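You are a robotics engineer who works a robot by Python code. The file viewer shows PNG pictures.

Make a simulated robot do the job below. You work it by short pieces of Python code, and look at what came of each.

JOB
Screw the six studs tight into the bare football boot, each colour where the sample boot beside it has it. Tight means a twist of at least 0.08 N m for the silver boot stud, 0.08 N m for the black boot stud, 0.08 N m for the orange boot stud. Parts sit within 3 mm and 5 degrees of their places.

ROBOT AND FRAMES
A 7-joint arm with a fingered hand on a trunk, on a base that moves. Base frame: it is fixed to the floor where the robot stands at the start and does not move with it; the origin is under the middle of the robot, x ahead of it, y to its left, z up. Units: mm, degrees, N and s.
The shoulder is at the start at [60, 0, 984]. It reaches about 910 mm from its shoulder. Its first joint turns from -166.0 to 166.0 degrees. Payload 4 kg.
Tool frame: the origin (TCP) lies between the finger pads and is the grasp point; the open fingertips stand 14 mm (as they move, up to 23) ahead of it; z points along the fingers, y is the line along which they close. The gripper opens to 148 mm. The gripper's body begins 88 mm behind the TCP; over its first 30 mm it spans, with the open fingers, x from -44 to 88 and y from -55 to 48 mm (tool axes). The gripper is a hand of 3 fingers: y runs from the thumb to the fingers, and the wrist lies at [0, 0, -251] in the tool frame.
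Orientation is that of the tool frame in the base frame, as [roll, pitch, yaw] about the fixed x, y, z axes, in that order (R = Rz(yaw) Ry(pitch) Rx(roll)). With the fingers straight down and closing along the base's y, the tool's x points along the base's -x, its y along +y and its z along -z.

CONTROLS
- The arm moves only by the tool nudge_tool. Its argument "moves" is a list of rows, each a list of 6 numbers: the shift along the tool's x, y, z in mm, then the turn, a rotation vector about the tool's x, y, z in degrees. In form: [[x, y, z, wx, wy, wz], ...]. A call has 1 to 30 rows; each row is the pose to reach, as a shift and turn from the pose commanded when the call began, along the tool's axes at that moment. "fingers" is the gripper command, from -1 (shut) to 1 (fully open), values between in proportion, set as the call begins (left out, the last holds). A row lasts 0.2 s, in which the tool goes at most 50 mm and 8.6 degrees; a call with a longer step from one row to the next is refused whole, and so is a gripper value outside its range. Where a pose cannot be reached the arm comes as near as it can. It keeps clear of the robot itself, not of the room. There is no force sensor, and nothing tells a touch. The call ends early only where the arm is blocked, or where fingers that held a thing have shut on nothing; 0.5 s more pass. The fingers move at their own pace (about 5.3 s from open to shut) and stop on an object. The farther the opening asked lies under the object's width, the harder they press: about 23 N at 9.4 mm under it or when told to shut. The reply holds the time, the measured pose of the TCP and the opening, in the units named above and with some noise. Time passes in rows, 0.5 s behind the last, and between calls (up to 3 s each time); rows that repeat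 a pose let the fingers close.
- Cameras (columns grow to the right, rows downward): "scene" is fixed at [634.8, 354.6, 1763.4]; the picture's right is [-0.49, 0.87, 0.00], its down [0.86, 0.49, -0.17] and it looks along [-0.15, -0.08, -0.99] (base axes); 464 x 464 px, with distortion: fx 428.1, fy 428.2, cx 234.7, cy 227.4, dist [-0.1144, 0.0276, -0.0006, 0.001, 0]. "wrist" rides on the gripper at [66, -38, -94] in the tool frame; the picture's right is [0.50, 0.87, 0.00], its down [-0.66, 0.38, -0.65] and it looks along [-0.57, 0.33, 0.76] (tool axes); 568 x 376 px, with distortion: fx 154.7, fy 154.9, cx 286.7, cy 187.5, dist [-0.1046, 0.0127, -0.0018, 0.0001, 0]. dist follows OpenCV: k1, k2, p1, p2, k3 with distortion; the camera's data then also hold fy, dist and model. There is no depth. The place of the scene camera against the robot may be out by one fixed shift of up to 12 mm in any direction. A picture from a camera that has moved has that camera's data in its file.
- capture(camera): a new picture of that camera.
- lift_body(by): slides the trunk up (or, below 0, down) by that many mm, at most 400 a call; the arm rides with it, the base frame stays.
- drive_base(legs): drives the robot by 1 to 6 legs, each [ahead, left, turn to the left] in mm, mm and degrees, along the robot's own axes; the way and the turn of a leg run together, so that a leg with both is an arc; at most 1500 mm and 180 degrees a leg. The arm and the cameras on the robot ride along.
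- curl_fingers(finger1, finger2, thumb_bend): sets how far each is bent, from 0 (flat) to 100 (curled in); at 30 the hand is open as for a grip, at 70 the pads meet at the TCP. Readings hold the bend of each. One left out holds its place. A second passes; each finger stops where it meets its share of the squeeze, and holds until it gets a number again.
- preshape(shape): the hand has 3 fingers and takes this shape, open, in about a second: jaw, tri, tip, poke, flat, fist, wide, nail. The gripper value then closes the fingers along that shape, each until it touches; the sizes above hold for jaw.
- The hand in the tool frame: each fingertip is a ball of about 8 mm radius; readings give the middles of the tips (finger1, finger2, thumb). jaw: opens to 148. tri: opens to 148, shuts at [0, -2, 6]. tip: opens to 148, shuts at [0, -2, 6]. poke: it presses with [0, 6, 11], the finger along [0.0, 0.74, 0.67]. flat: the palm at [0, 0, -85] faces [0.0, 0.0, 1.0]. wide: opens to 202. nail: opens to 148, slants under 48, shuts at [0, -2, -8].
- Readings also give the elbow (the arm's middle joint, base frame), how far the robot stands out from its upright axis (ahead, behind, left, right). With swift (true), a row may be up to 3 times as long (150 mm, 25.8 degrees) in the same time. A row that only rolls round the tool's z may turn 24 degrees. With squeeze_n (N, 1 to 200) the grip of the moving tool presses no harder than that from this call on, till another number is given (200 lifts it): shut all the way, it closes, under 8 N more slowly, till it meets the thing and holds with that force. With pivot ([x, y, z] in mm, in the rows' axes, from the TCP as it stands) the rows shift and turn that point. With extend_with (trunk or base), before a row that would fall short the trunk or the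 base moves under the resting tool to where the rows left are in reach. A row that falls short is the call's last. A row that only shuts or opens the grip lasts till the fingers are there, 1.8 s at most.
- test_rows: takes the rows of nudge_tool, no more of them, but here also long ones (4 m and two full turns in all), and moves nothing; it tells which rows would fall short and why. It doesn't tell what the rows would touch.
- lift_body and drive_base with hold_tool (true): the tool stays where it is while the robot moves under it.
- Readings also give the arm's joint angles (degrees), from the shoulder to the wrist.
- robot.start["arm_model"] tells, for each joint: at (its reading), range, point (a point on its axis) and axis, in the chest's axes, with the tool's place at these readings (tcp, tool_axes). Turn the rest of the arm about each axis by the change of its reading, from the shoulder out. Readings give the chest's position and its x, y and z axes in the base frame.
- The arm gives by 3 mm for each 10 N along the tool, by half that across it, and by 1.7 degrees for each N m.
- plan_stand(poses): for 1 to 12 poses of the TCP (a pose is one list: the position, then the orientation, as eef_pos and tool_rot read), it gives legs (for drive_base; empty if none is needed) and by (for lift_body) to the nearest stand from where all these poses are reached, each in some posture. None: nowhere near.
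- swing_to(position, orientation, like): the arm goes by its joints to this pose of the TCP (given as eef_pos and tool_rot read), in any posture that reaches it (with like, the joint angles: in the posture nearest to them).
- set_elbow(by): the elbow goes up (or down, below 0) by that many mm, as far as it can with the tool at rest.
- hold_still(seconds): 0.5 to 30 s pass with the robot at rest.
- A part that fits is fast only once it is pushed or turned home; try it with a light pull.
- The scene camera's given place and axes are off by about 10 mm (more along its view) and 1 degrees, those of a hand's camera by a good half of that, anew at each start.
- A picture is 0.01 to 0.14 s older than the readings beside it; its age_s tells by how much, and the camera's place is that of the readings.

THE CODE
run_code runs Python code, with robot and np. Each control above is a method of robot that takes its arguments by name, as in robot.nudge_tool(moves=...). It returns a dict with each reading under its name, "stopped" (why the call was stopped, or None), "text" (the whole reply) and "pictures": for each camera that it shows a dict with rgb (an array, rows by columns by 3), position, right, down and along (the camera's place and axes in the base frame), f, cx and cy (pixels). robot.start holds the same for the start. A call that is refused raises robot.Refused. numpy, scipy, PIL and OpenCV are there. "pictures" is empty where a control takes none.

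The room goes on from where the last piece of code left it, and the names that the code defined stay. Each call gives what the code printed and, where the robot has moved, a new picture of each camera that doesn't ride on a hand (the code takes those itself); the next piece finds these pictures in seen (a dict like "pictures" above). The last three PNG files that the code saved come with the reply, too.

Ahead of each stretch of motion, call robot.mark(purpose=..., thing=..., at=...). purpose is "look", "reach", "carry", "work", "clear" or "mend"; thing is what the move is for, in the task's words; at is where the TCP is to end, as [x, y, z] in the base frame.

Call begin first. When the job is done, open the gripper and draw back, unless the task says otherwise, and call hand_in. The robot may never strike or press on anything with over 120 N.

Request:
begin()

```text
The code runs in /workdir/runs/start0.
time_s: 0.0
eef_pos: [280.0, 279.8, 1190.5]
tool_rot: [-179.9, 0.1, 180.0]
grip_width: 147.8
shape: jaw
bend: [30.0, 30.0, 30.0]
fingertips: [[70.3, 40.3, 6.1], [-70.6, 41.3, 6.2], [0.1, -81.8, 5.9]]
joint angles: [-46.0, 3.1, 6.3, 71.2, -0.3, 105.7, -37.8]
elbow: [94.0, 39.4, 1320.0]
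trunk travel left (down, up): [-419.0, 171.0]
robot x, y, heading: [0.6, 2.7, -0.1]
stands out: [363.0, 353.0, 338.0, 295.0]
chest position: [0.3, 0.1, 983.4]
chest axes: [[1.0, 0.0, 0.0], [0.0, 1.0, -0.0001], [0.0, 0.0001, 1.0]]
at 0 s; pictures: scene
```

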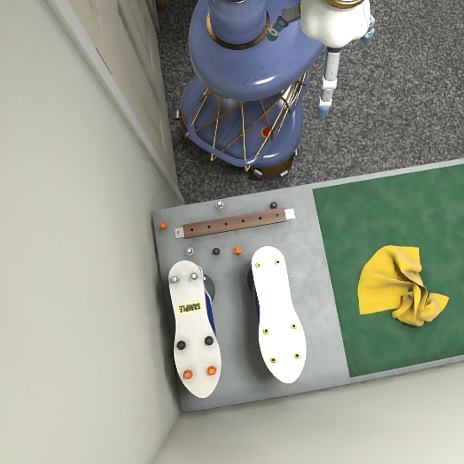

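```python
import cv2, json
from PIL import Image
s=robot.start
for k,v in s.items():
    if k!='pictures': print(k, v)
p=s['pictures']['scene']
print({k:v for k,v in p.items() if k!='rgb'})
im=Image.fromarray(p['rgb']).crop((140,180,340,420)).resize((1000,1200),Image.LANCZOS); im.save('a.png')
r=robot.capture(camera='wrist')
w=r['pictures']['wrist']
print({k:v for k,v in w.items() if k!='rgb'})
Image.fromarray(w['rgb']).resize((1136,752),Image.LANCZOS).save('b.png')
```

```text
stopped None
text time_s: 0.0
eef_pos: [280.0, 279.8, 1190.5]
tool_rot: [-179.9, 0.1, 180.0]
grip_width: 147.8
shape: jaw
bend: [30.0, 30.0, 30.0]
fingertips: [[70.3, 40.3, 6.1], [-70.6, 41.3, 6.2], [0.1, -81.8, 5.9]]
joint angles: [-46.0, 3.1, 6.3, 71.2, -0.3, 105.7, -37.8]
elbow: [94.0, 39.4, 1320.0]
trunk travel left (down, up): [-419.0, 171.0]
robot x, y, heading: [0.6, 2.7, -0.1]
stands out: [363.0, 353.0, 338.0, 295.0]
chest position: [0.3, 0.1, 983.4]
chest axes: [[1.0, 0.0, 0.0], [0.0, 1.0, -0.0001], [0.0, 0.0001, 1.0]]
time_s 0.0
eef_pos [280.0, 279.8, 1190.5]
tool_rot [-179.9, 0.1, 180.0]
grip_width 147.8
shape jaw
bend [30.0, 30.0, 30.0]
fingertips [[70.3, 40.3, 6.1], [-70.6, 41.3, 6.2], [0.1, -81.8, 5.9]]
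joint angles [-46.0, 3.1, 6.3, 71.2, -0.3, 105.7, -37.8]
elbow [94.0, 39.4, 1320.0]
trunk travel left (down, up) [-419.0, 171.0]
robot x, y, heading [0.6, 2.7, -0.1]
stands out [363.0, 353.0, 338.0, 295.0]
chest position [0.3, 0.1, 983.4]
chest axes [[1.0, 0.0, 0.0], [0.0, 1.0, -0.0001], [0.0, 0.0001, 1.0]]
arm_model {'at': [-45.99, 3.08, 6.26, 71.24, -0.35, 105.7, -37.85], 'range': [[-164.0, 164.0], [-84.0, 118.0], [-147.0, 147.0], [2.0, 147.0], [-164.0, 164.0], [-115.0, 115.0], [-172.0, 172.0]], 'point': [[60.0, -0.1, -161.7], [60.0, -0.1, 0.2], [63.8, 3.8, 101.0], [94.9, 41.7, 334.4], [150.1, 112.4, 397.5], [280.1, 279.5, 457.1], [280.1, 279.5, 387.1]], 'axis': [[0.0, 0.0001, -1.0], [-0.7192, 0.6948, 0.0001], [0.0373, 0.0385, 0.9986], [-0.7905, 0.6124, 0.0059], [0.5908, 0.7601, 0.2707], [-0.7896, 0.6137, 0.0001], [0.0, 0.0002, -1.0]], 'slides': [False, False, False, False, False, False, False], 'tcp': [280.1, 279.6, 206.4], 'tool_axes': [[-1.0, 0.0001, 0.0], [0.0001, 1.0, 0.0002], [0.0, 0.0002, -1.0]]}
{'position': array([ 634.8,  354.6, 1763.4]), 'right': array([-0.4936,  0.8697,  0.    ]), 'down': array([ 0.8569,  0.4863, -0.171 ]), 'along': array([-0.1488, -0.0844, -0.9853]), 'f': 428.1, 'cx': 234.7, 'cy': 227.4, 'fy': 428.2, 'dist': array([-0.1144,  0.0276, -0.0006,  0.001 ,  0.    ]), 'model': 'radial', 'age_s': 0.101}
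{'position': array([ 213.2,  241. , 1283.2]), 'right': array([-0.4991,  0.8666, -0.0015]), 'down': array([0.6553, 0.3785, 0.6537]), 'along': array([ 0.567 ,  0.3253, -0.7568]), 'f': 154.7, 'cx': 286.7, 'cy': 187.5, 'fy': 154.9, 'dist': array([-1.046e-01,  1.270e-02, -1.800e-03,  1.000e-04,  0.000e+00]), 'model': 'radial', 'age_s': 0.039}
at 0 s; pictures: a.png, b.png
```

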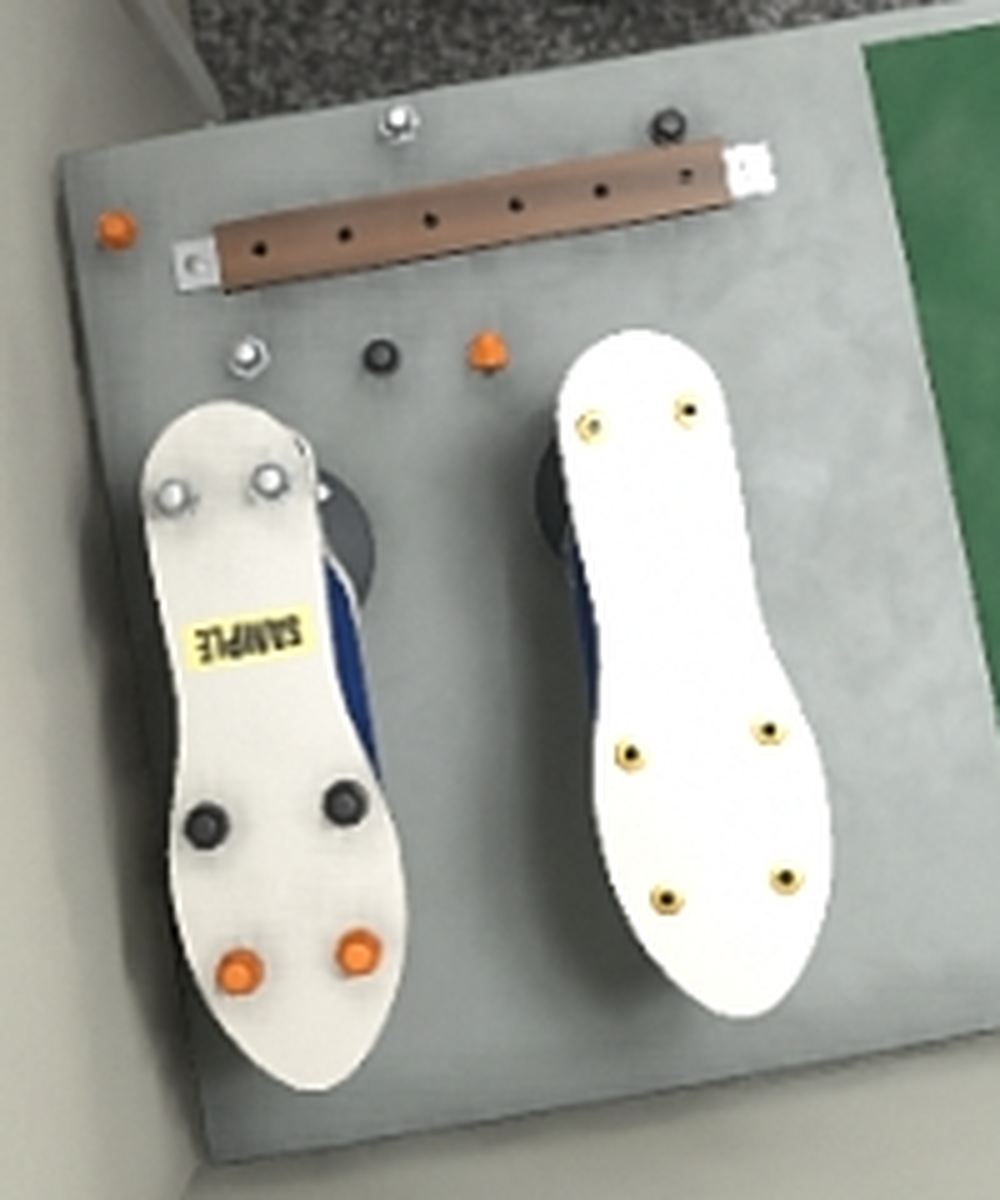

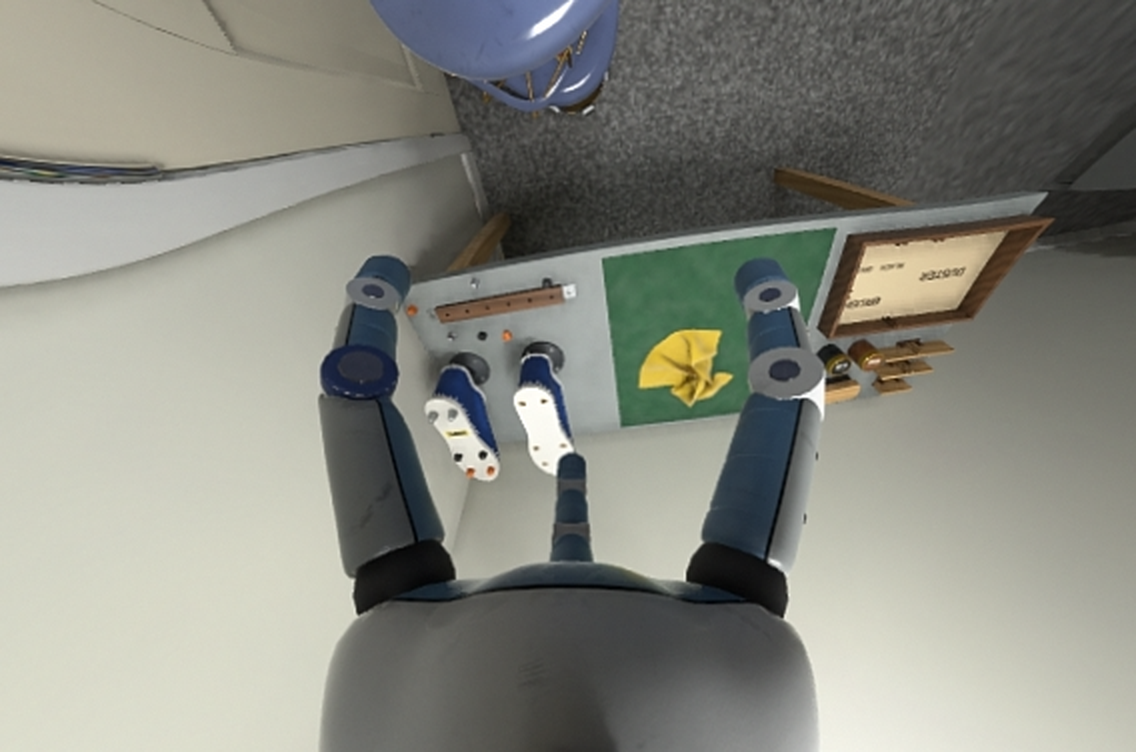

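```python
from scipy.spatial.transform import Rotation as Rot
np.set_printoptions(precision=2,suppress=True,linewidth=160)
def K(p): return np.array([[p['f'],0,p['cx']],[0,p['fy'],p['cy']],[0,0,1.]])
def Rc(p):
    M=np.array([p['right'],p['down'],p['along']],float).T
    u,_,vt=np.linalg.svd(M); return u@vt
def ray(p,uv):
    n=cv2.undistortPointsIter(np.array([[uv]],float),K(p),np.array(p['dist']),None,None,(3,100,1e-9))[0,0]
    d=Rc(p)@np.array([n[0],n[1],1]); return np.array(p['position'],float),d/np.linalg.norm(d)
def proj(p,X):
    X=np.atleast_2d(X); c=(X-p['position'])@Rc(p)
    return cv2.projectPoints(c,np.zeros(3),np.zeros(3),K(p),np.array(p['dist']))[0][:,0]
def tri(obs):
    A=np.zeros((3,3));b=np.zeros(3);rs=[ray(p,uv) for p,uv in obs]
    for o,d in rs:
        M=np.eye(3)-np.outer(d,d);A+=M;b+=M@o
    X=np.linalg.solve(A,b)
    return X,[round(float(np.linalg.norm(np.cross(X-o,d))),1) for o,d in rs]
def onz(p,uv,z):
    o,d=ray(p,uv); return o+d*(z-o[2])/d[2]
def crop(p,box,sc,name):
    im=Image.fromarray(p['rgb']).crop(box); im=im.resize((im.width*sc,im.height*sc),Image.BICUBIC); im.save(name); return im
S0=p;W0=w
sp={'o1':(116,230),'s1':(398,121),'k1':(668,125),'s2':(248,357),'k2':(380,356),'o2':(488,352),'h1':(591,426),'h2':(689,410),'m1':(630,754),'m2':(768,731),'t1':(666,899),'t2':(786,878),'r1':(260,248),'r6':(686,176),'so1':(238,972),'so2':(358,953)}
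sp={k:(140+(u+.5)/5-.5,180+(v+.5)/5-.5) for k,(u,v) in sp.items()}
wp={'o1':(412,310),'s1':(475,284),'k1':(547,283),'s2':(451,337),'k2':(482,336),'o2':(507,335),'h1':(522,405),'h2':(546,402),'m1':(536,448),'m2':(563,444),'so1':(470,474),'so2':(491,471)}
for k in wp:
    print(k,*tri([(S0,sp[k]),(W0,(np.array(wp[k])+.5)/2-.5)]))
crop(W0,(190,125,310,245),8,'a.png')
crop(S0,(150,190,300,270),8,'b.png')
```

```text
o1 [568.6  128.39 822.53] [3.4, 3.4]
s1 [465.01 212.76 831.05] [5.4, 5.4]
k1 [408.35 314.76 828.01] [9.5, 9.5]
s2 [588.96 206.7  822.56] [5.8, 5.8]
k2 [559.98 256.48 820.68] [6.6, 6.6]
o2 [535.34 296.23 820.53] [7.6, 7.6]
h1 [554.94 351.75 949.34] [7.3, 7.3]
h2 [531.37 381.67 947.9 ] [7.1, 7.1]
m1 [655.86 423.87 941.57] [8.5, 8.5]
m2 [623.72 464.65 938.14] [9.7, 9.7]
so1 [795.37 338.68 950.46] [5.6, 5.6]
so2 [768.14 373.66 946.29] [5.8, 5.8]
at 0 s; pictures: a.png, b.png
```

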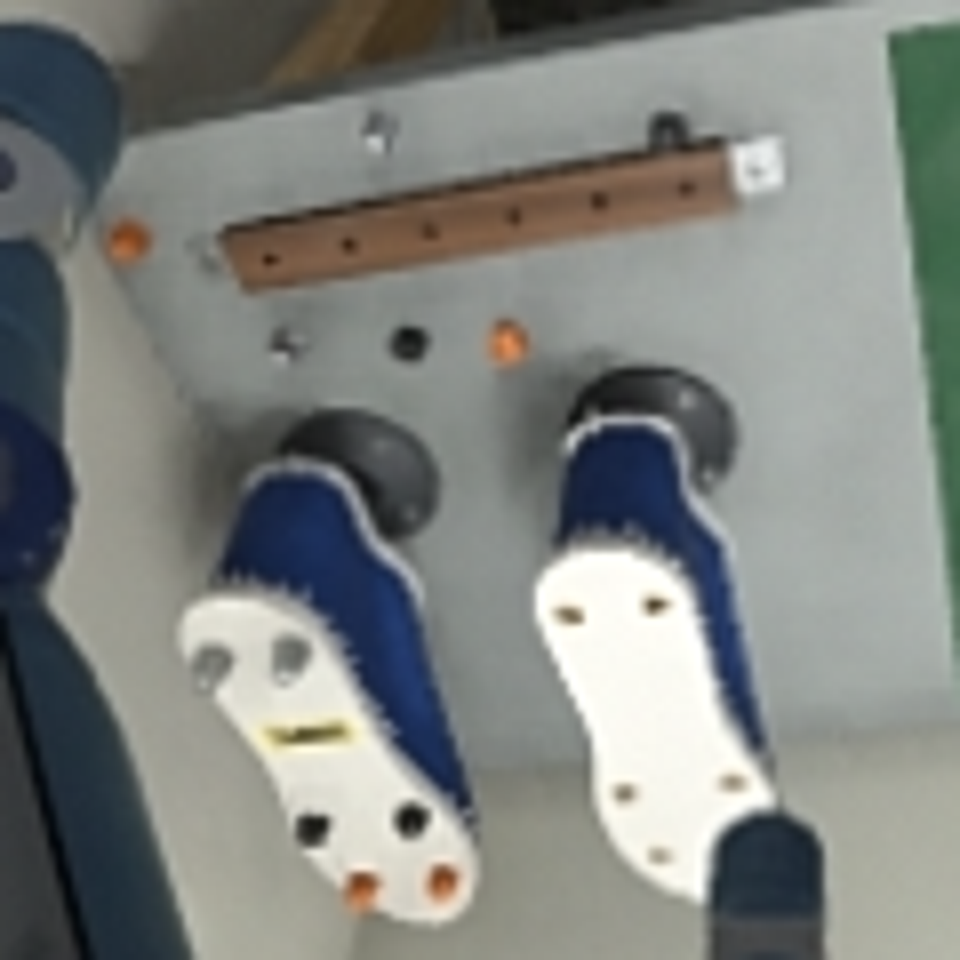

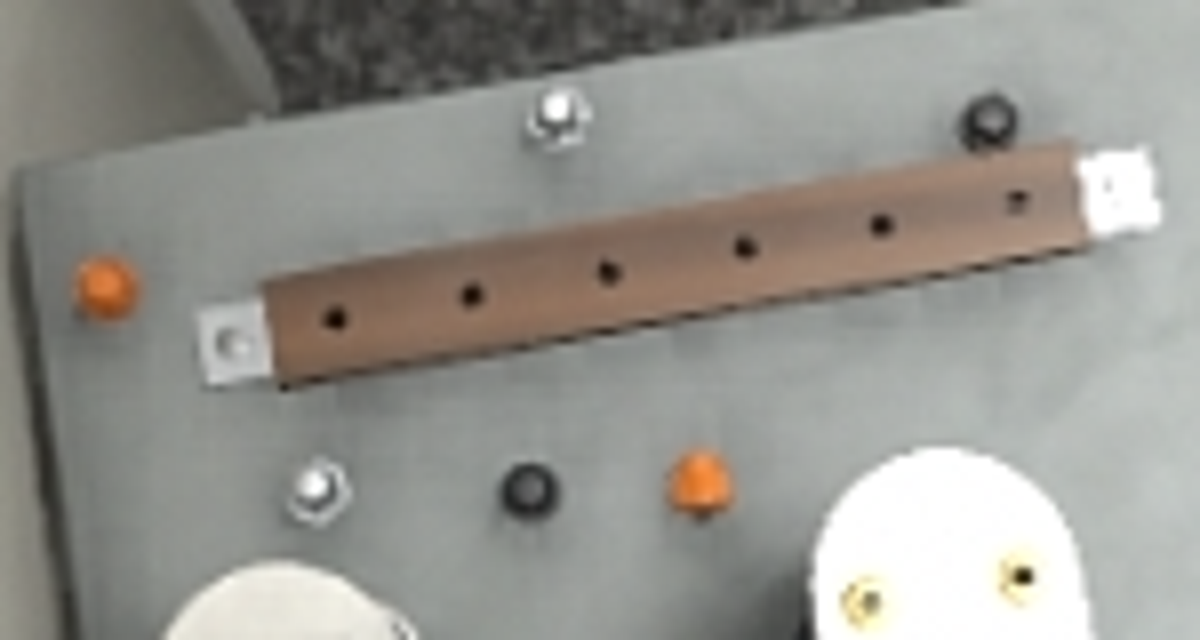

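```python
def avg(cam,n=6):
    rs=[robot.capture(camera=cam) for _ in range(n)]
    ps=[r['pictures'][cam] for r in rs]
    q=dict(ps[-1]); q['flt']=np.mean([x['rgb'].astype(np.float32) for x in ps],0); q['rgb']=q['flt'].round().astype(np.uint8)
    for k in('position','right','down','along'): q[k]=np.mean([x[k] for x in ps],0)
    q['all']=rs
    return q
W0=avg('wrist',4); S0=avg('scene',4)
print(W0['all'][-1]['text'])
for r in W0['all']: print(r.get('time_s'),r.get('eef_pos'),r.get('tool_rot'),r['pictures']['wrist']['position'],r['pictures']['wrist']['along'].tolist())
for n,uv,z in [('corner fl',(152,211),810),('corner bl',(182,412),810),('front r',(463,159),810),('back r',(463,362),810),('sample heel',(185,260.5),945),('heel',(267,246),945),('t1',sp['t1'],942),('t2',sp['t2'],942),('r1',sp['r1'],825),('r6',sp['r6'],825),('base front',(270,180),60),('base r',(176,120),60),('trunk',(250,100),750),('trunk',(250,100),650)]:
    print(n,onz(S0,uv,z))
for n,uv,z in [('wallfloor',(470,152),0),('wallfloor',(488,212),0),('leg',(500,218),0),('leg2',(778,178),0),('base',(565,113),60),('trunk',(495,80),750),('trunk',(495,80),650),('edge',(602,247),810),('edge',(1040,192),810)]:
    print(n,onz(W0,np.array(uv)/2,z))
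print(robot.plan_stand(poses=[[569,128,825,180,0,180],[408,315,825,180,0,180],[670,510,950,180,0,180],[700,470,1000,180,0,180]]))
crop(S0,(0,0,464,464),3,'a.png');crop(W0,(100,0,400,250),4,'b.png')
```

```text
taken
None None None [ 213.2  241.  1283.2] [0.567, 0.3253, -0.7568]
None None None [ 213.2  241.  1283.2] [0.567, 0.3253, -0.7568]
None None None [ 213.2  241.  1283.2] [0.567, 0.3253, -0.7568]
None None None [ 213.2  241.  1283.2] [0.567, 0.3253, -0.7568]
corner fl [551.13  89.67 810.  ]
corner bl [897.3  373.07 810.  ]
front r [ 74.52 668.34 810.  ]
back r [504.88 866.53 810.  ]
sample heel [614.41 233.34 945.  ]
heel [512.15 356.58 945.  ]
t1 [693.51 469.75 942.  ]
t2 [664.79 505.35 942.  ]
r1 [544.03 192.77 825.  ]
r6 [421.73 342.04 825.  ]
base front [133.2  237.38  60.  ]
base r [  97.19 -238.42   60.  ]
trunk [174.76 138.45 750.  ]
trunk [129.36 117.13 650.  ]
wallfloor [459.31 -40.34   0.  ]
wallfloor [620.03  92.04   0.  ]
leg [618.42 141.79   0.  ]
leg2 [-53.85 972.     0.  ]
base [198.34 199.66  60.  ]
trunk [218.18 122.87 750.  ]
trunk [219.11 100.72 650.  ]
edge [325.47 354.65 810.  ]
edge [-119.1   889.28  810.  ]
{'stopped': None, 'text': 'legs: [[225.0, 525.0, 0.0], [0.0, 0.0, 15.0]]\nby: 100.0', 'legs': [[225.0, 525.0, 0.0], [0.0, 0.0, 15.0]], 'by': 100.0, 'pictures': {}}
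at 0 s; pictures: scene, a.png, b.png
```

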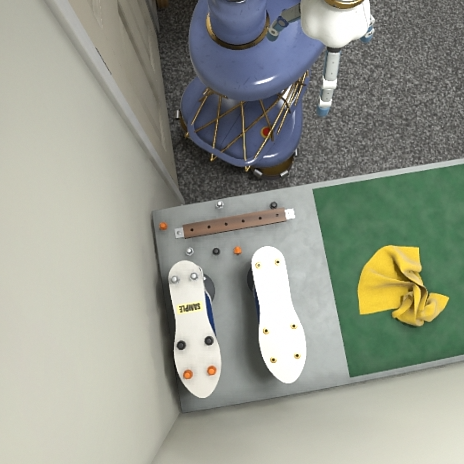

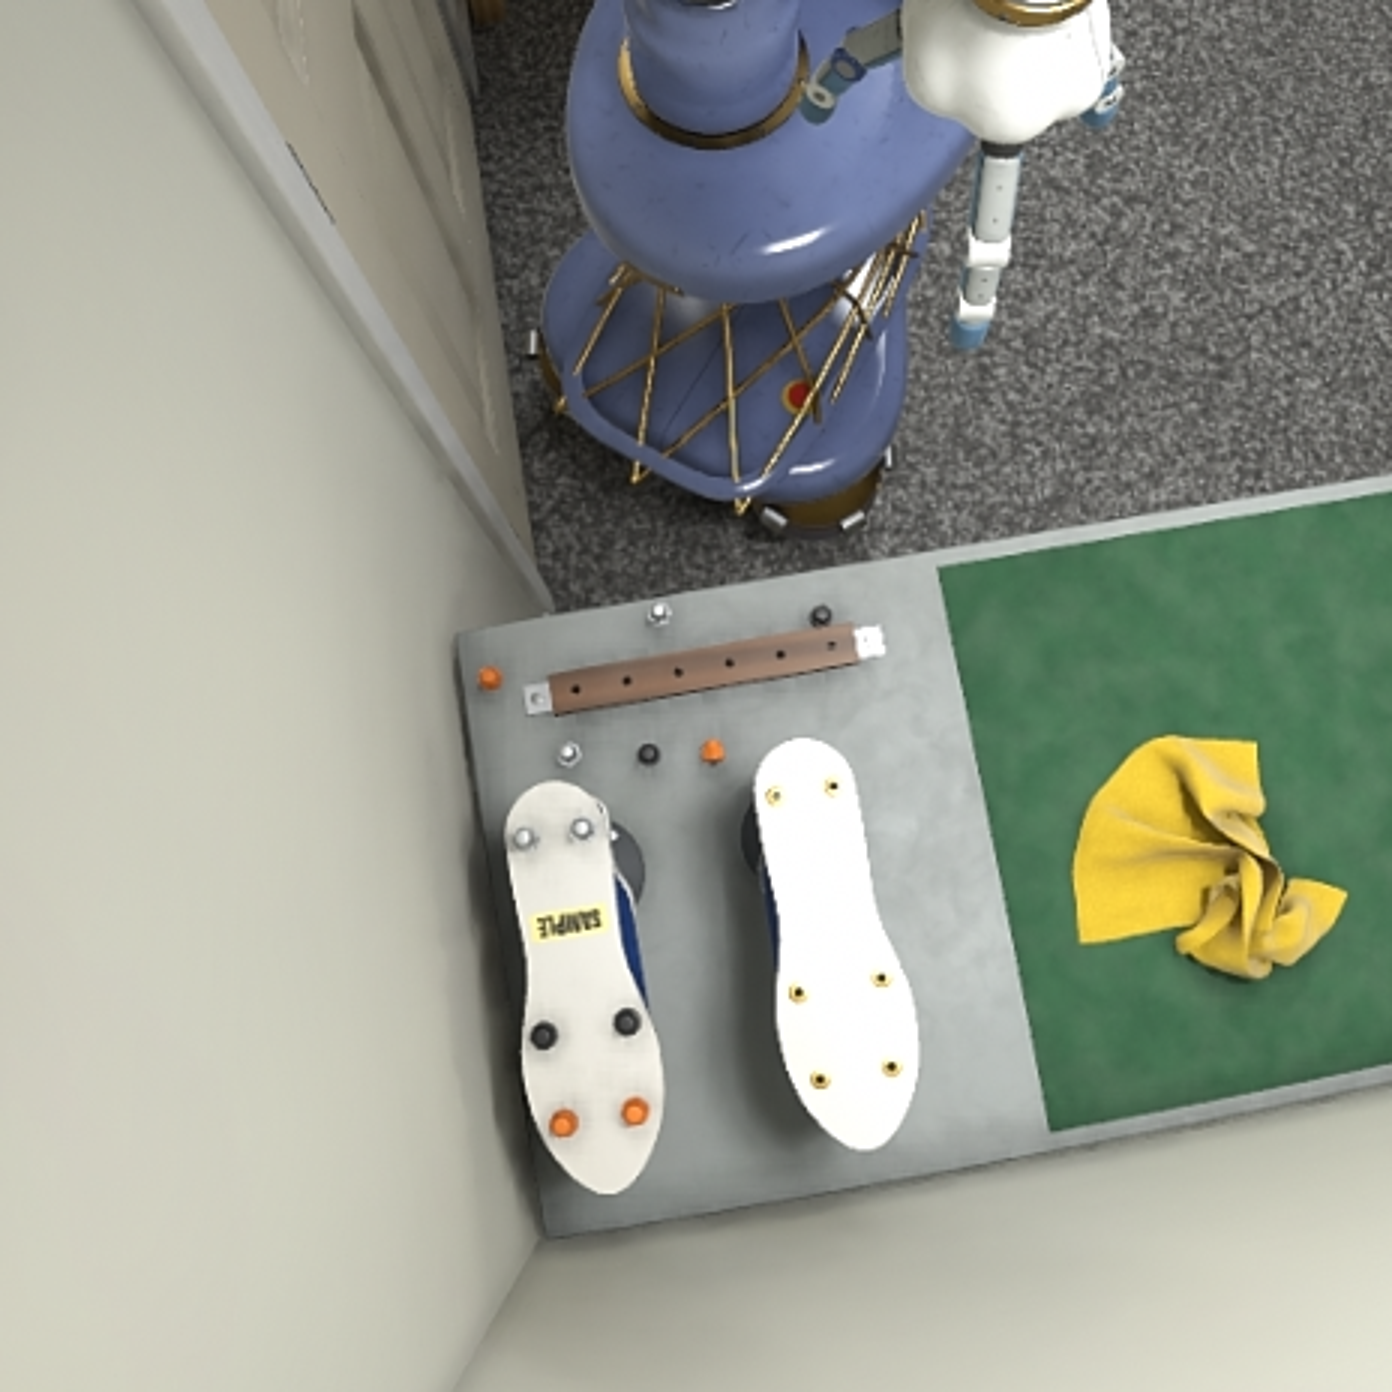

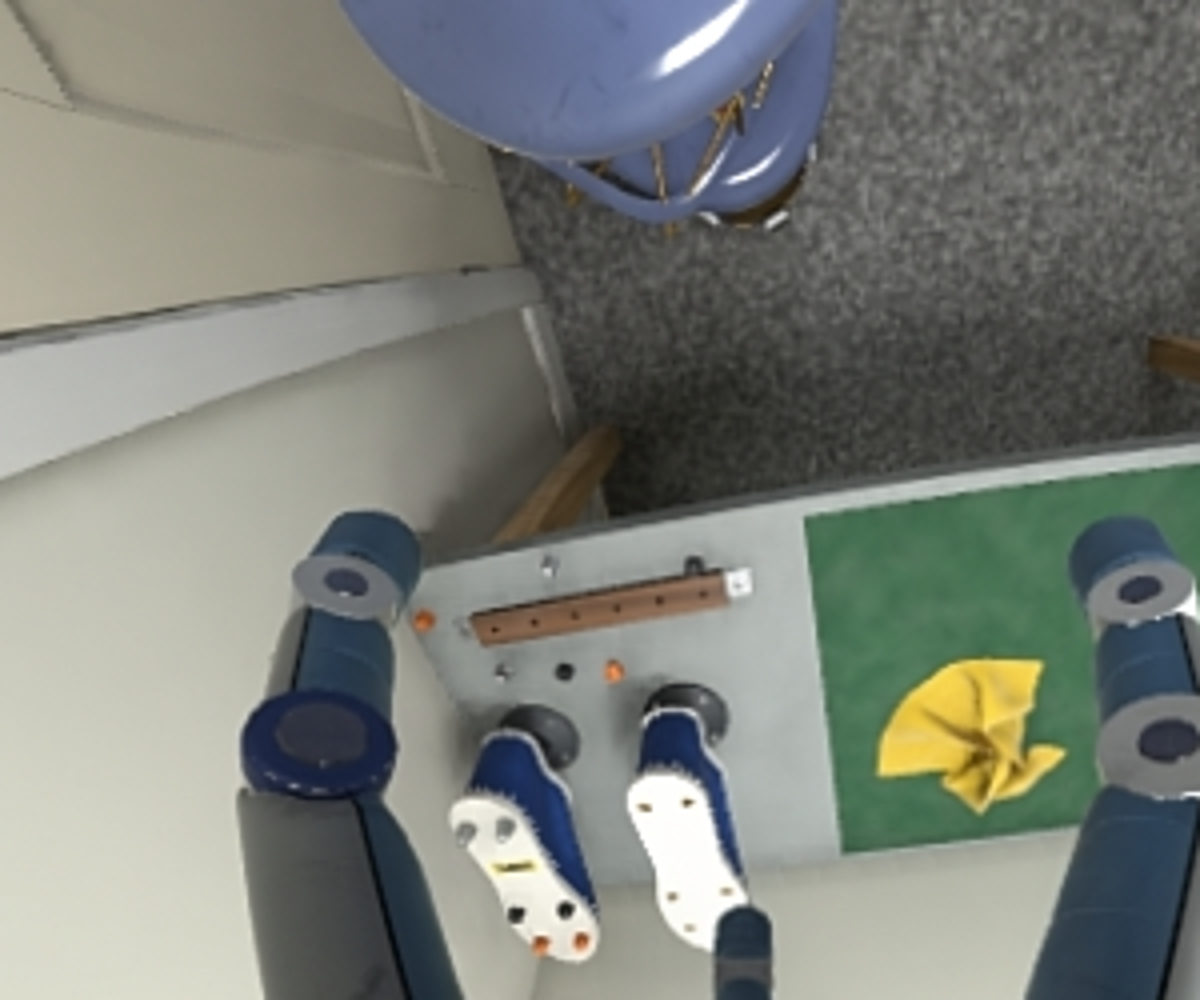

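```python
A0=np.radians(39.3); U=np.array([np.cos(A0),np.sin(A0),0]); V=np.array([-np.sin(A0),np.cos(A0),0]); Z=np.array([0,0,1.])
def uv(X): X=np.array(X,float); return np.array([X@U,X@V,X[2]])
def xy(u,v,z): return u*U+v*V+z*Z
def RR(e): return Rot.from_euler('xyz',e,degrees=True).as_matrix()
def EE(R): return Rot.from_matrix(R).as_euler('xyz',degrees=True)
log=[]
def show(r):
    global last
    last=r; log.append({k:v for k,v in r.items() if k!='pictures'})
    print('t',r['time_s'],'pos',r['eef_pos'],'rot',r['tool_rot'],'w',r['grip_width'],'J',r['joint angles'],'stop',r['stopped'])
views={'W0':W0}
robot.mark(purpose='reach',thing='black boot stud',at=[400,417,1190])
r=robot.drive_base(legs=[[120,137,0]]); show(r)
r=robot.lift_body(by=80,hold_tool=True); show(r); print(r['text'])
views['W1']=avg('wrist',4)
crop(views['W1'],(100,60,400,300),4,'b.png')
```

```text
t 1.7 pos [399.9, 420.4, 1190.1] rot [-179.9, 0.0, -179.6] w 147.8 J [-46.0, 3.1, 6.3, 71.2, -0.3, 105.7, -37.8] stop None
t 3.3 pos [399.0, 420.2, 1190.0] rot [-179.9, 0.0, -179.6] w 147.8 J [-46.7, -0.5, 5.1, 89.8, 0.1, 90.8, -38.2] stop None
time_s: 3.3
eef_pos: [399.0, 420.2, 1190.0]
tool_rot: [-179.9, 0.0, -179.6]
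grip_width: 147.8
shape: jaw
bend: [30.0, 30.0, 30.0]
fingertips: [[70.3, 40.3, 6.1], [-70.6, 41.3, 6.2], [0.1, -81.8, 5.9]]
joint angles: [-46.7, -0.5, 5.1, 89.8, 0.1, 90.8, -38.2]
elbow: [196.7, 165.0, 1401.2]
trunk travel left (down, up): [-499.0, 91.0]
robot x, y, heading: [116.3, 139.8, 0.5]
stands out: [363.0, 348.0, 338.0, 296.0]
chest position: [119.5, 137.8, 1062.0]
chest axes: [[1.0, 0.0046, 0.0], [-0.0046, 1.0, -0.0001], [0.0, 0.0001, 1.0]]
at 3 s; pictures: scene, b.png
```

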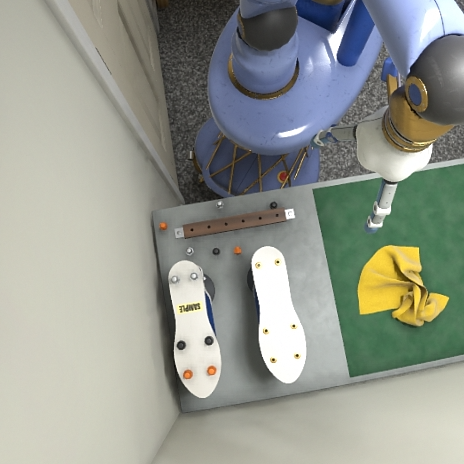

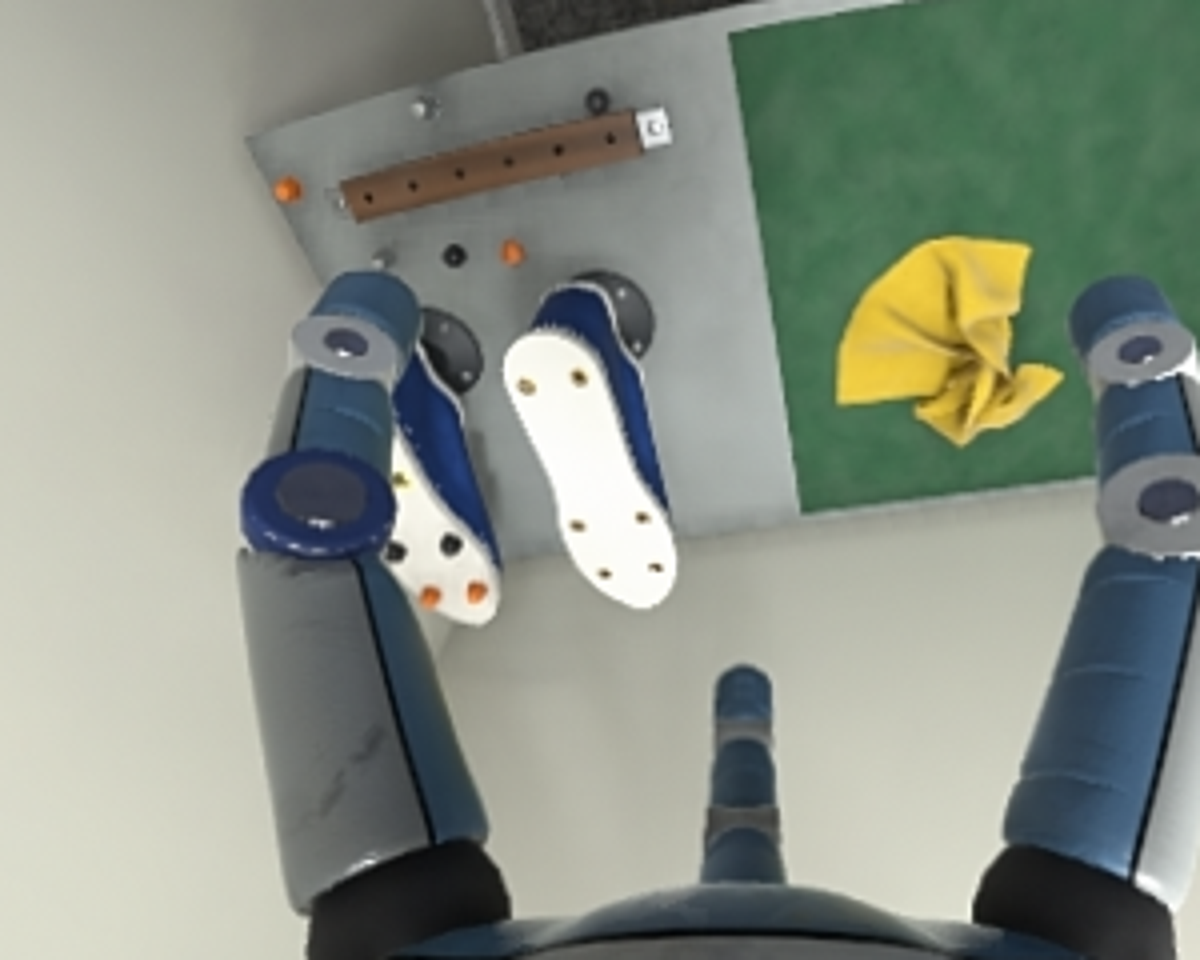

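```python
from scipy.spatial.transform import Slerp
from scipy.interpolate import PchipInterpolator
def Rdown(psi): return RR([180,0,psi])
cmdP=np.array(last['eef_pos'],float); cmdR=RR(last['tool_rot'])
def rows_for(poses):
    return [list(map(float,np.r_[cmdR.T@(P-cmdP),Rot.from_matrix(cmdR.T@R).as_rotvec(degrees=True)])) for P,R in poses]
def send(poses,quiet=False,**kw):
    global cmdP,cmdR,last
    r=robot.nudge_tool(moves=rows_for(poses),**kw)
    if r['stopped'] or 'short' in r['text']:
        print(r['text']); cmdP=np.array(r['eef_pos'],float); cmdR=RR(r['tool_rot'])
    else: cmdP,cmdR=np.array(poses[-1][0],float),poses[-1][1]
    show(r); print('   err',np.array(r['eef_pos'])-cmdP,Rot.from_matrix(RR(r['tool_rot'])@cmdR.T).as_rotvec(degrees=True),'tips',r['fingertips'],'bend',r['bend'])
    return r
def path(wps,v=35,w=7.5,nmin=2):
    Ps=[cmdP]+[np.array(p,float) for p,_ in wps]; Rs=[cmdR]+[R for _,R in wps]
    d=[max(np.linalg.norm(Ps[i+1]-Ps[i])/v,np.degrees(Rot.from_matrix(Rs[i].T@Rs[i+1]).magnitude())/w,1e-3) for i in range(len(wps))]
    T=np.r_[0,np.cumsum(d)]; f=PchipInterpolator(T,np.array([uv(p) for p in Ps])); sl=Slerp(T,Rot.from_matrix(Rs))
    n=max(nmin,int(np.ceil(T[-1]*1.15)))
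    while True:
        s=np.arange(n+1)/n; t=np.clip(T[-1]*(0.4*s+0.6*(3*s**2-2*s**3)),0,T[-1])
        out=[(xy(*f(x)),sl(x).as_matrix()) for x in t]
        if all(np.linalg.norm(a[0]-b[0])<48 and np.degrees(Rot.from_matrix(a[1].T@b[1]).magnitude())<8.4 for a,b in zip(out,out[1:])): return out[1:]
        n+=1
def go(wps,v=35,w=7.5,nmin=2,**kw):
    ps=path(wps,v,w,nmin)
    while ps:
        r=send(ps[:30],**kw); ps=ps[30:]
        if r['stopped']: break
    return r
def look(name,n=4):
    q=avg('wrist',n); q['read']=log[-1]; views[name]=q; return q
robot.mark(purpose='reach',thing='black boot stud',at=[560,256,830])
r=go([(xy(610,-90,1020),Rdown(186))],fingers=-0.4)
q=look('W2'); crop(q,(100,40,460,320),4,'b.png')
```

```text
t 6.1 pos [528.9, 315.3, 1018.4] rot [179.9, 0.0, -174.1] w 43.0 J [-31.9, 8.8, -6.0, 109.2, 1.1, 62.0, -70.3] stop None
   err [-0.15 -1.42 -1.6 ] [ 0.1   0.01 -0.1 ] tips [[26.3, 15.0, 5.5], [-26.0, 15.0, 6.2], [-0.3, -30.7, 6.1]] bend [58.0, 58.0, 58.0]
at 6 s; pictures: scene, b.png
```

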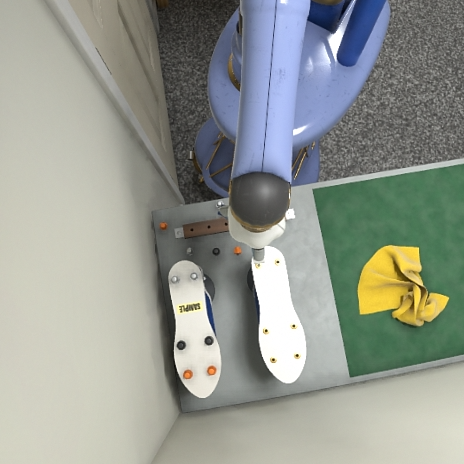

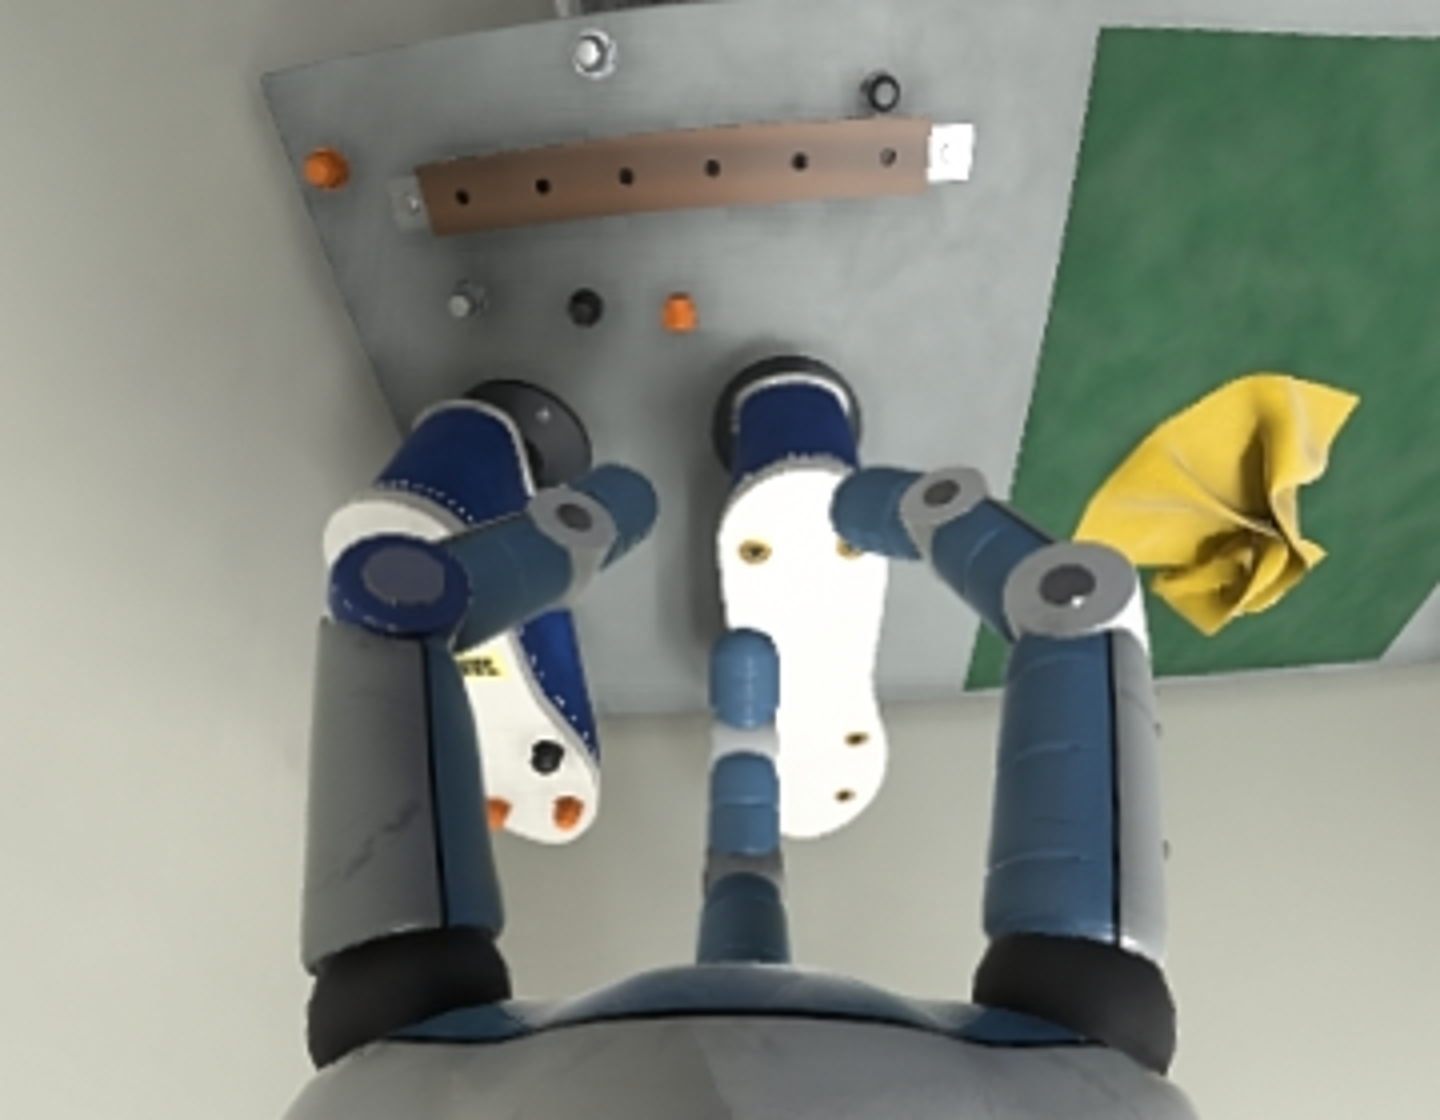

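```python
def px(pt,off,sc): return np.array(off)+(np.array(pt,float)+.5)/sc-.5
obs={}
obs['W0']={k:px(v,(190,125),8) for k,v in dict(o1=(127,241),k2=(409,342),o2=(508,342),r1=(270,259),r2=(349,245),r3=(430,231),r4=(514,216),r5=(600,201),r6=(687,188),h1=(569,613),h2=(656,603),m1=(624,793),m2=(732,782),t1=(659,855),cfl=(106,149)).items()}
obs['W1']={k:px(v,(100,60),4) for k,v in dict(o1=(288,189),k1=(597,101),k2=(455,255),o2=(513,252),s1=(424,107),r1=(368,198),r2=(413,186),r3=(460,174),r4=(509,162),r5=(559,150),r6=(611,138),h1=(526,386),h2=(579,377),m1=(577,525),m2=(642,517),t1=(604,573),t2=(656,567),cfl=(246,137),gfl=(729,32),gbl=(803,514)).items()}
obs['W2']={k:px(v,(100,40),4) for k,v in dict(o1=(326,168),k1=(881,92),k2=(585,307),o2=(680,312),s1=(593,52),r1=(462,197),r2=(543,186),r3=(626,177),r4=(712,168),r5=(799,161),r6=(887,157),h1=(754,551),m2=(856,738),t2=(845,795),cfl=(261,75),gfl=(1099,28),gbl=(967,690)).items()}
for k in obs['W1']:
    o=[(views[n],obs[n][k]) for n in obs if k in obs[n]]
    if len(o)>1:
        X,e=tri(o); print(k,uv(X),e)
def toolcam(q):
    P=np.array(q['read']['eef_pos']);R=RR(q['read']['tool_rot']); t=dict(q)
    t['position']=R.T@(q['position']-P)
    for k in('right','down','along'): t[k]=R.T@q[k]
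    return t
tc=toolcam(views['W2']); print(tc['position'],tc['right'].tolist(),tc['down'].tolist(),tc['along'].tolist())
def fing(pt,rad,off=9):
    rad=np.array(rad,float); n=np.cross(rad,Z); n*=np.sign(n@tc['position'])
    o,d=ray(tc,pt); X=o+d*(off-o@n)/(d@n); return round(X@rad,1),round(X[2],1)
for pt in [(403,578),(572,516),(400,975)]: print('thumb',fing(px(pt,(100,40),4),[0,-1,0]))
for pt in [(1068,585),(938,492),(1075,975)]: print('f1',fing(px(pt,(100,40),4),[.866,.5,0]))
print((proj(tc,np.array(last['fingertips']))-[100,40]+.5)*4-.5)
crop(views['W2'],(160,40,340,135),8,'b.png')
```

```text
o1 [ 540.29 -295.63  773.59] [2.3, 0.3, 2.1]
k1 [533.8  -29.33 780.14] [0.1, 0.1]
k2 [ 619.48 -180.92  773.36] [2.5, 0.6, 1.9]
o2 [ 625.02 -130.15  778.08] [2.8, 1.2, 1.6]
s1 [ 511.58 -150.92  787.65] [0.1, 0.1]
r1 [ 561.41 -229.62  776.58] [1.9, 0.3, 2.0]
r2 [ 560.78 -188.37  778.  ] [2.2, 0.4, 2.0]
r3 [ 560.48 -148.02  778.4 ] [2.4, 0.6, 1.9]
r4 [ 559.86 -107.42  778.82] [2.5, 0.8, 1.7]
r5 [559.2  -67.16 779.39] [2.3, 0.8, 1.6]
r6 [558.71 -26.93 781.08] [2.5, 1.0, 1.6]
h1 [675.67 -95.26 919.22] [2.4, 0.8, 1.6]
h2 [679.02 -60.03 913.39] [0.9, 0.9]
m1 [ 806.43 -105.81  914.45] [1.3, 1.3]
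m2 [799.17 -48.42 921.21] [2.2, 1.4, 0.9]
t1 [ 865.26 -101.94  912.88] [1.2, 1.2]
t2 [855.74 -50.55 921.25] [0.0, 0.0]
cfl [ 497.67 -298.94  776.34] [12.8, 5.7, 7.2]
gfl [509.09  69.49 768.28] [0.5, 0.5]
gbl [943.3   74.07 776.18] [0.2, 0.2]
[ 66.99 -40.06 -93.77] [0.4992840889194654, 0.8664135204413661, 1.2176112369417617e-05] [-0.6556055677869951, 0.37794621264041517, -0.6537413554590666] [-0.5663869748606273, 0.3263952991506219, 0.756770819601683]
thumb (np.float64(52.6), np.float64(-40.6))
thumb (np.float64(37.2), np.float64(-16.7))
thumb (np.float64(37.8), np.float64(-79.9))
f1 (np.float64(47.8), np.float64(-39.0))
f1 (np.float64(38.2), np.float64(-10.7))
f1 (np.float64(34.0), np.float64(-79.2))
[[893.16 499.24]
 [753.7  660.93]
 [614.15 498.49]]
at 6 s; pictures: b.png
```

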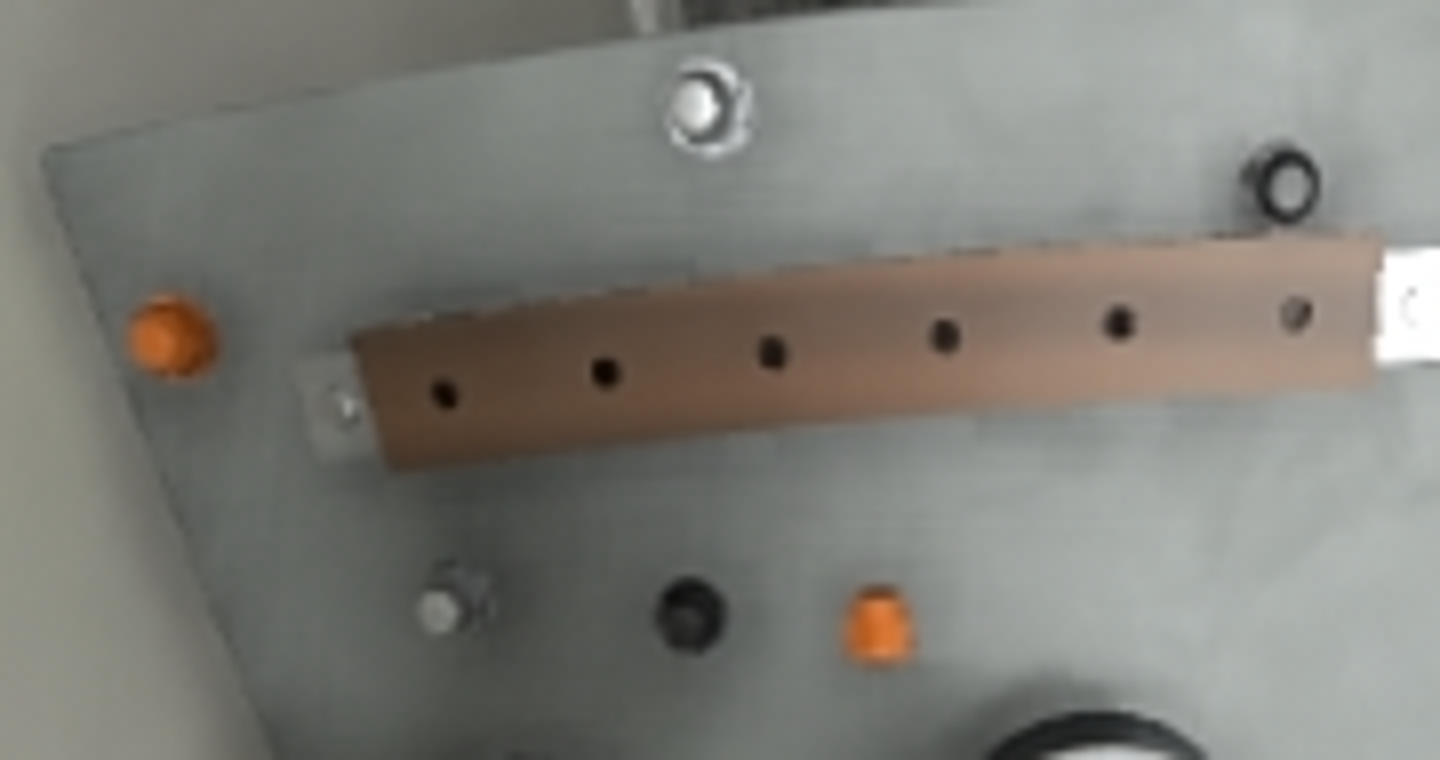

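```python
robot.mark(purpose='reach',thing='silver boot stud',at=xy(510,-148,790).tolist())
ps=path([(xy(515,-148,900),Rdown(250))])
print(robot.test_rows(moves=rows_for(ps))['text'])
r=go([(xy(530,-140,975),Rdown(225)),(xy(510,-148,890),Rdown(250))],fingers=-0.55)
q=look('W3'); crop(q,(0,0,568,376),3,'b.png')
```

```text
every row is in reach
fingertips at the last pose, as now bent (base frame): [[469.0, 192.0, 893.0], [487.0, 241.0, 893.0], [520.0, 201.0, 893.0]]
t 8.6 pos [487.1, 208.3, 888.2] rot [-179.9, -0.2, -109.9] w 33.0 J [-18.8, 11.4, -6.7, 134.1, 2.1, 34.5, -149.3] stop None
   err [-1.3 -0.2 -1.8] [-0.22 -0.03  0.1 ] tips [[21.3, 12.9, 6.3], [-21.1, 12.2, 6.3], [0.3, -24.5, 6.1]] bend [61.0, 61.0, 61.0]
at 9 s; pictures: scene, b.png
```

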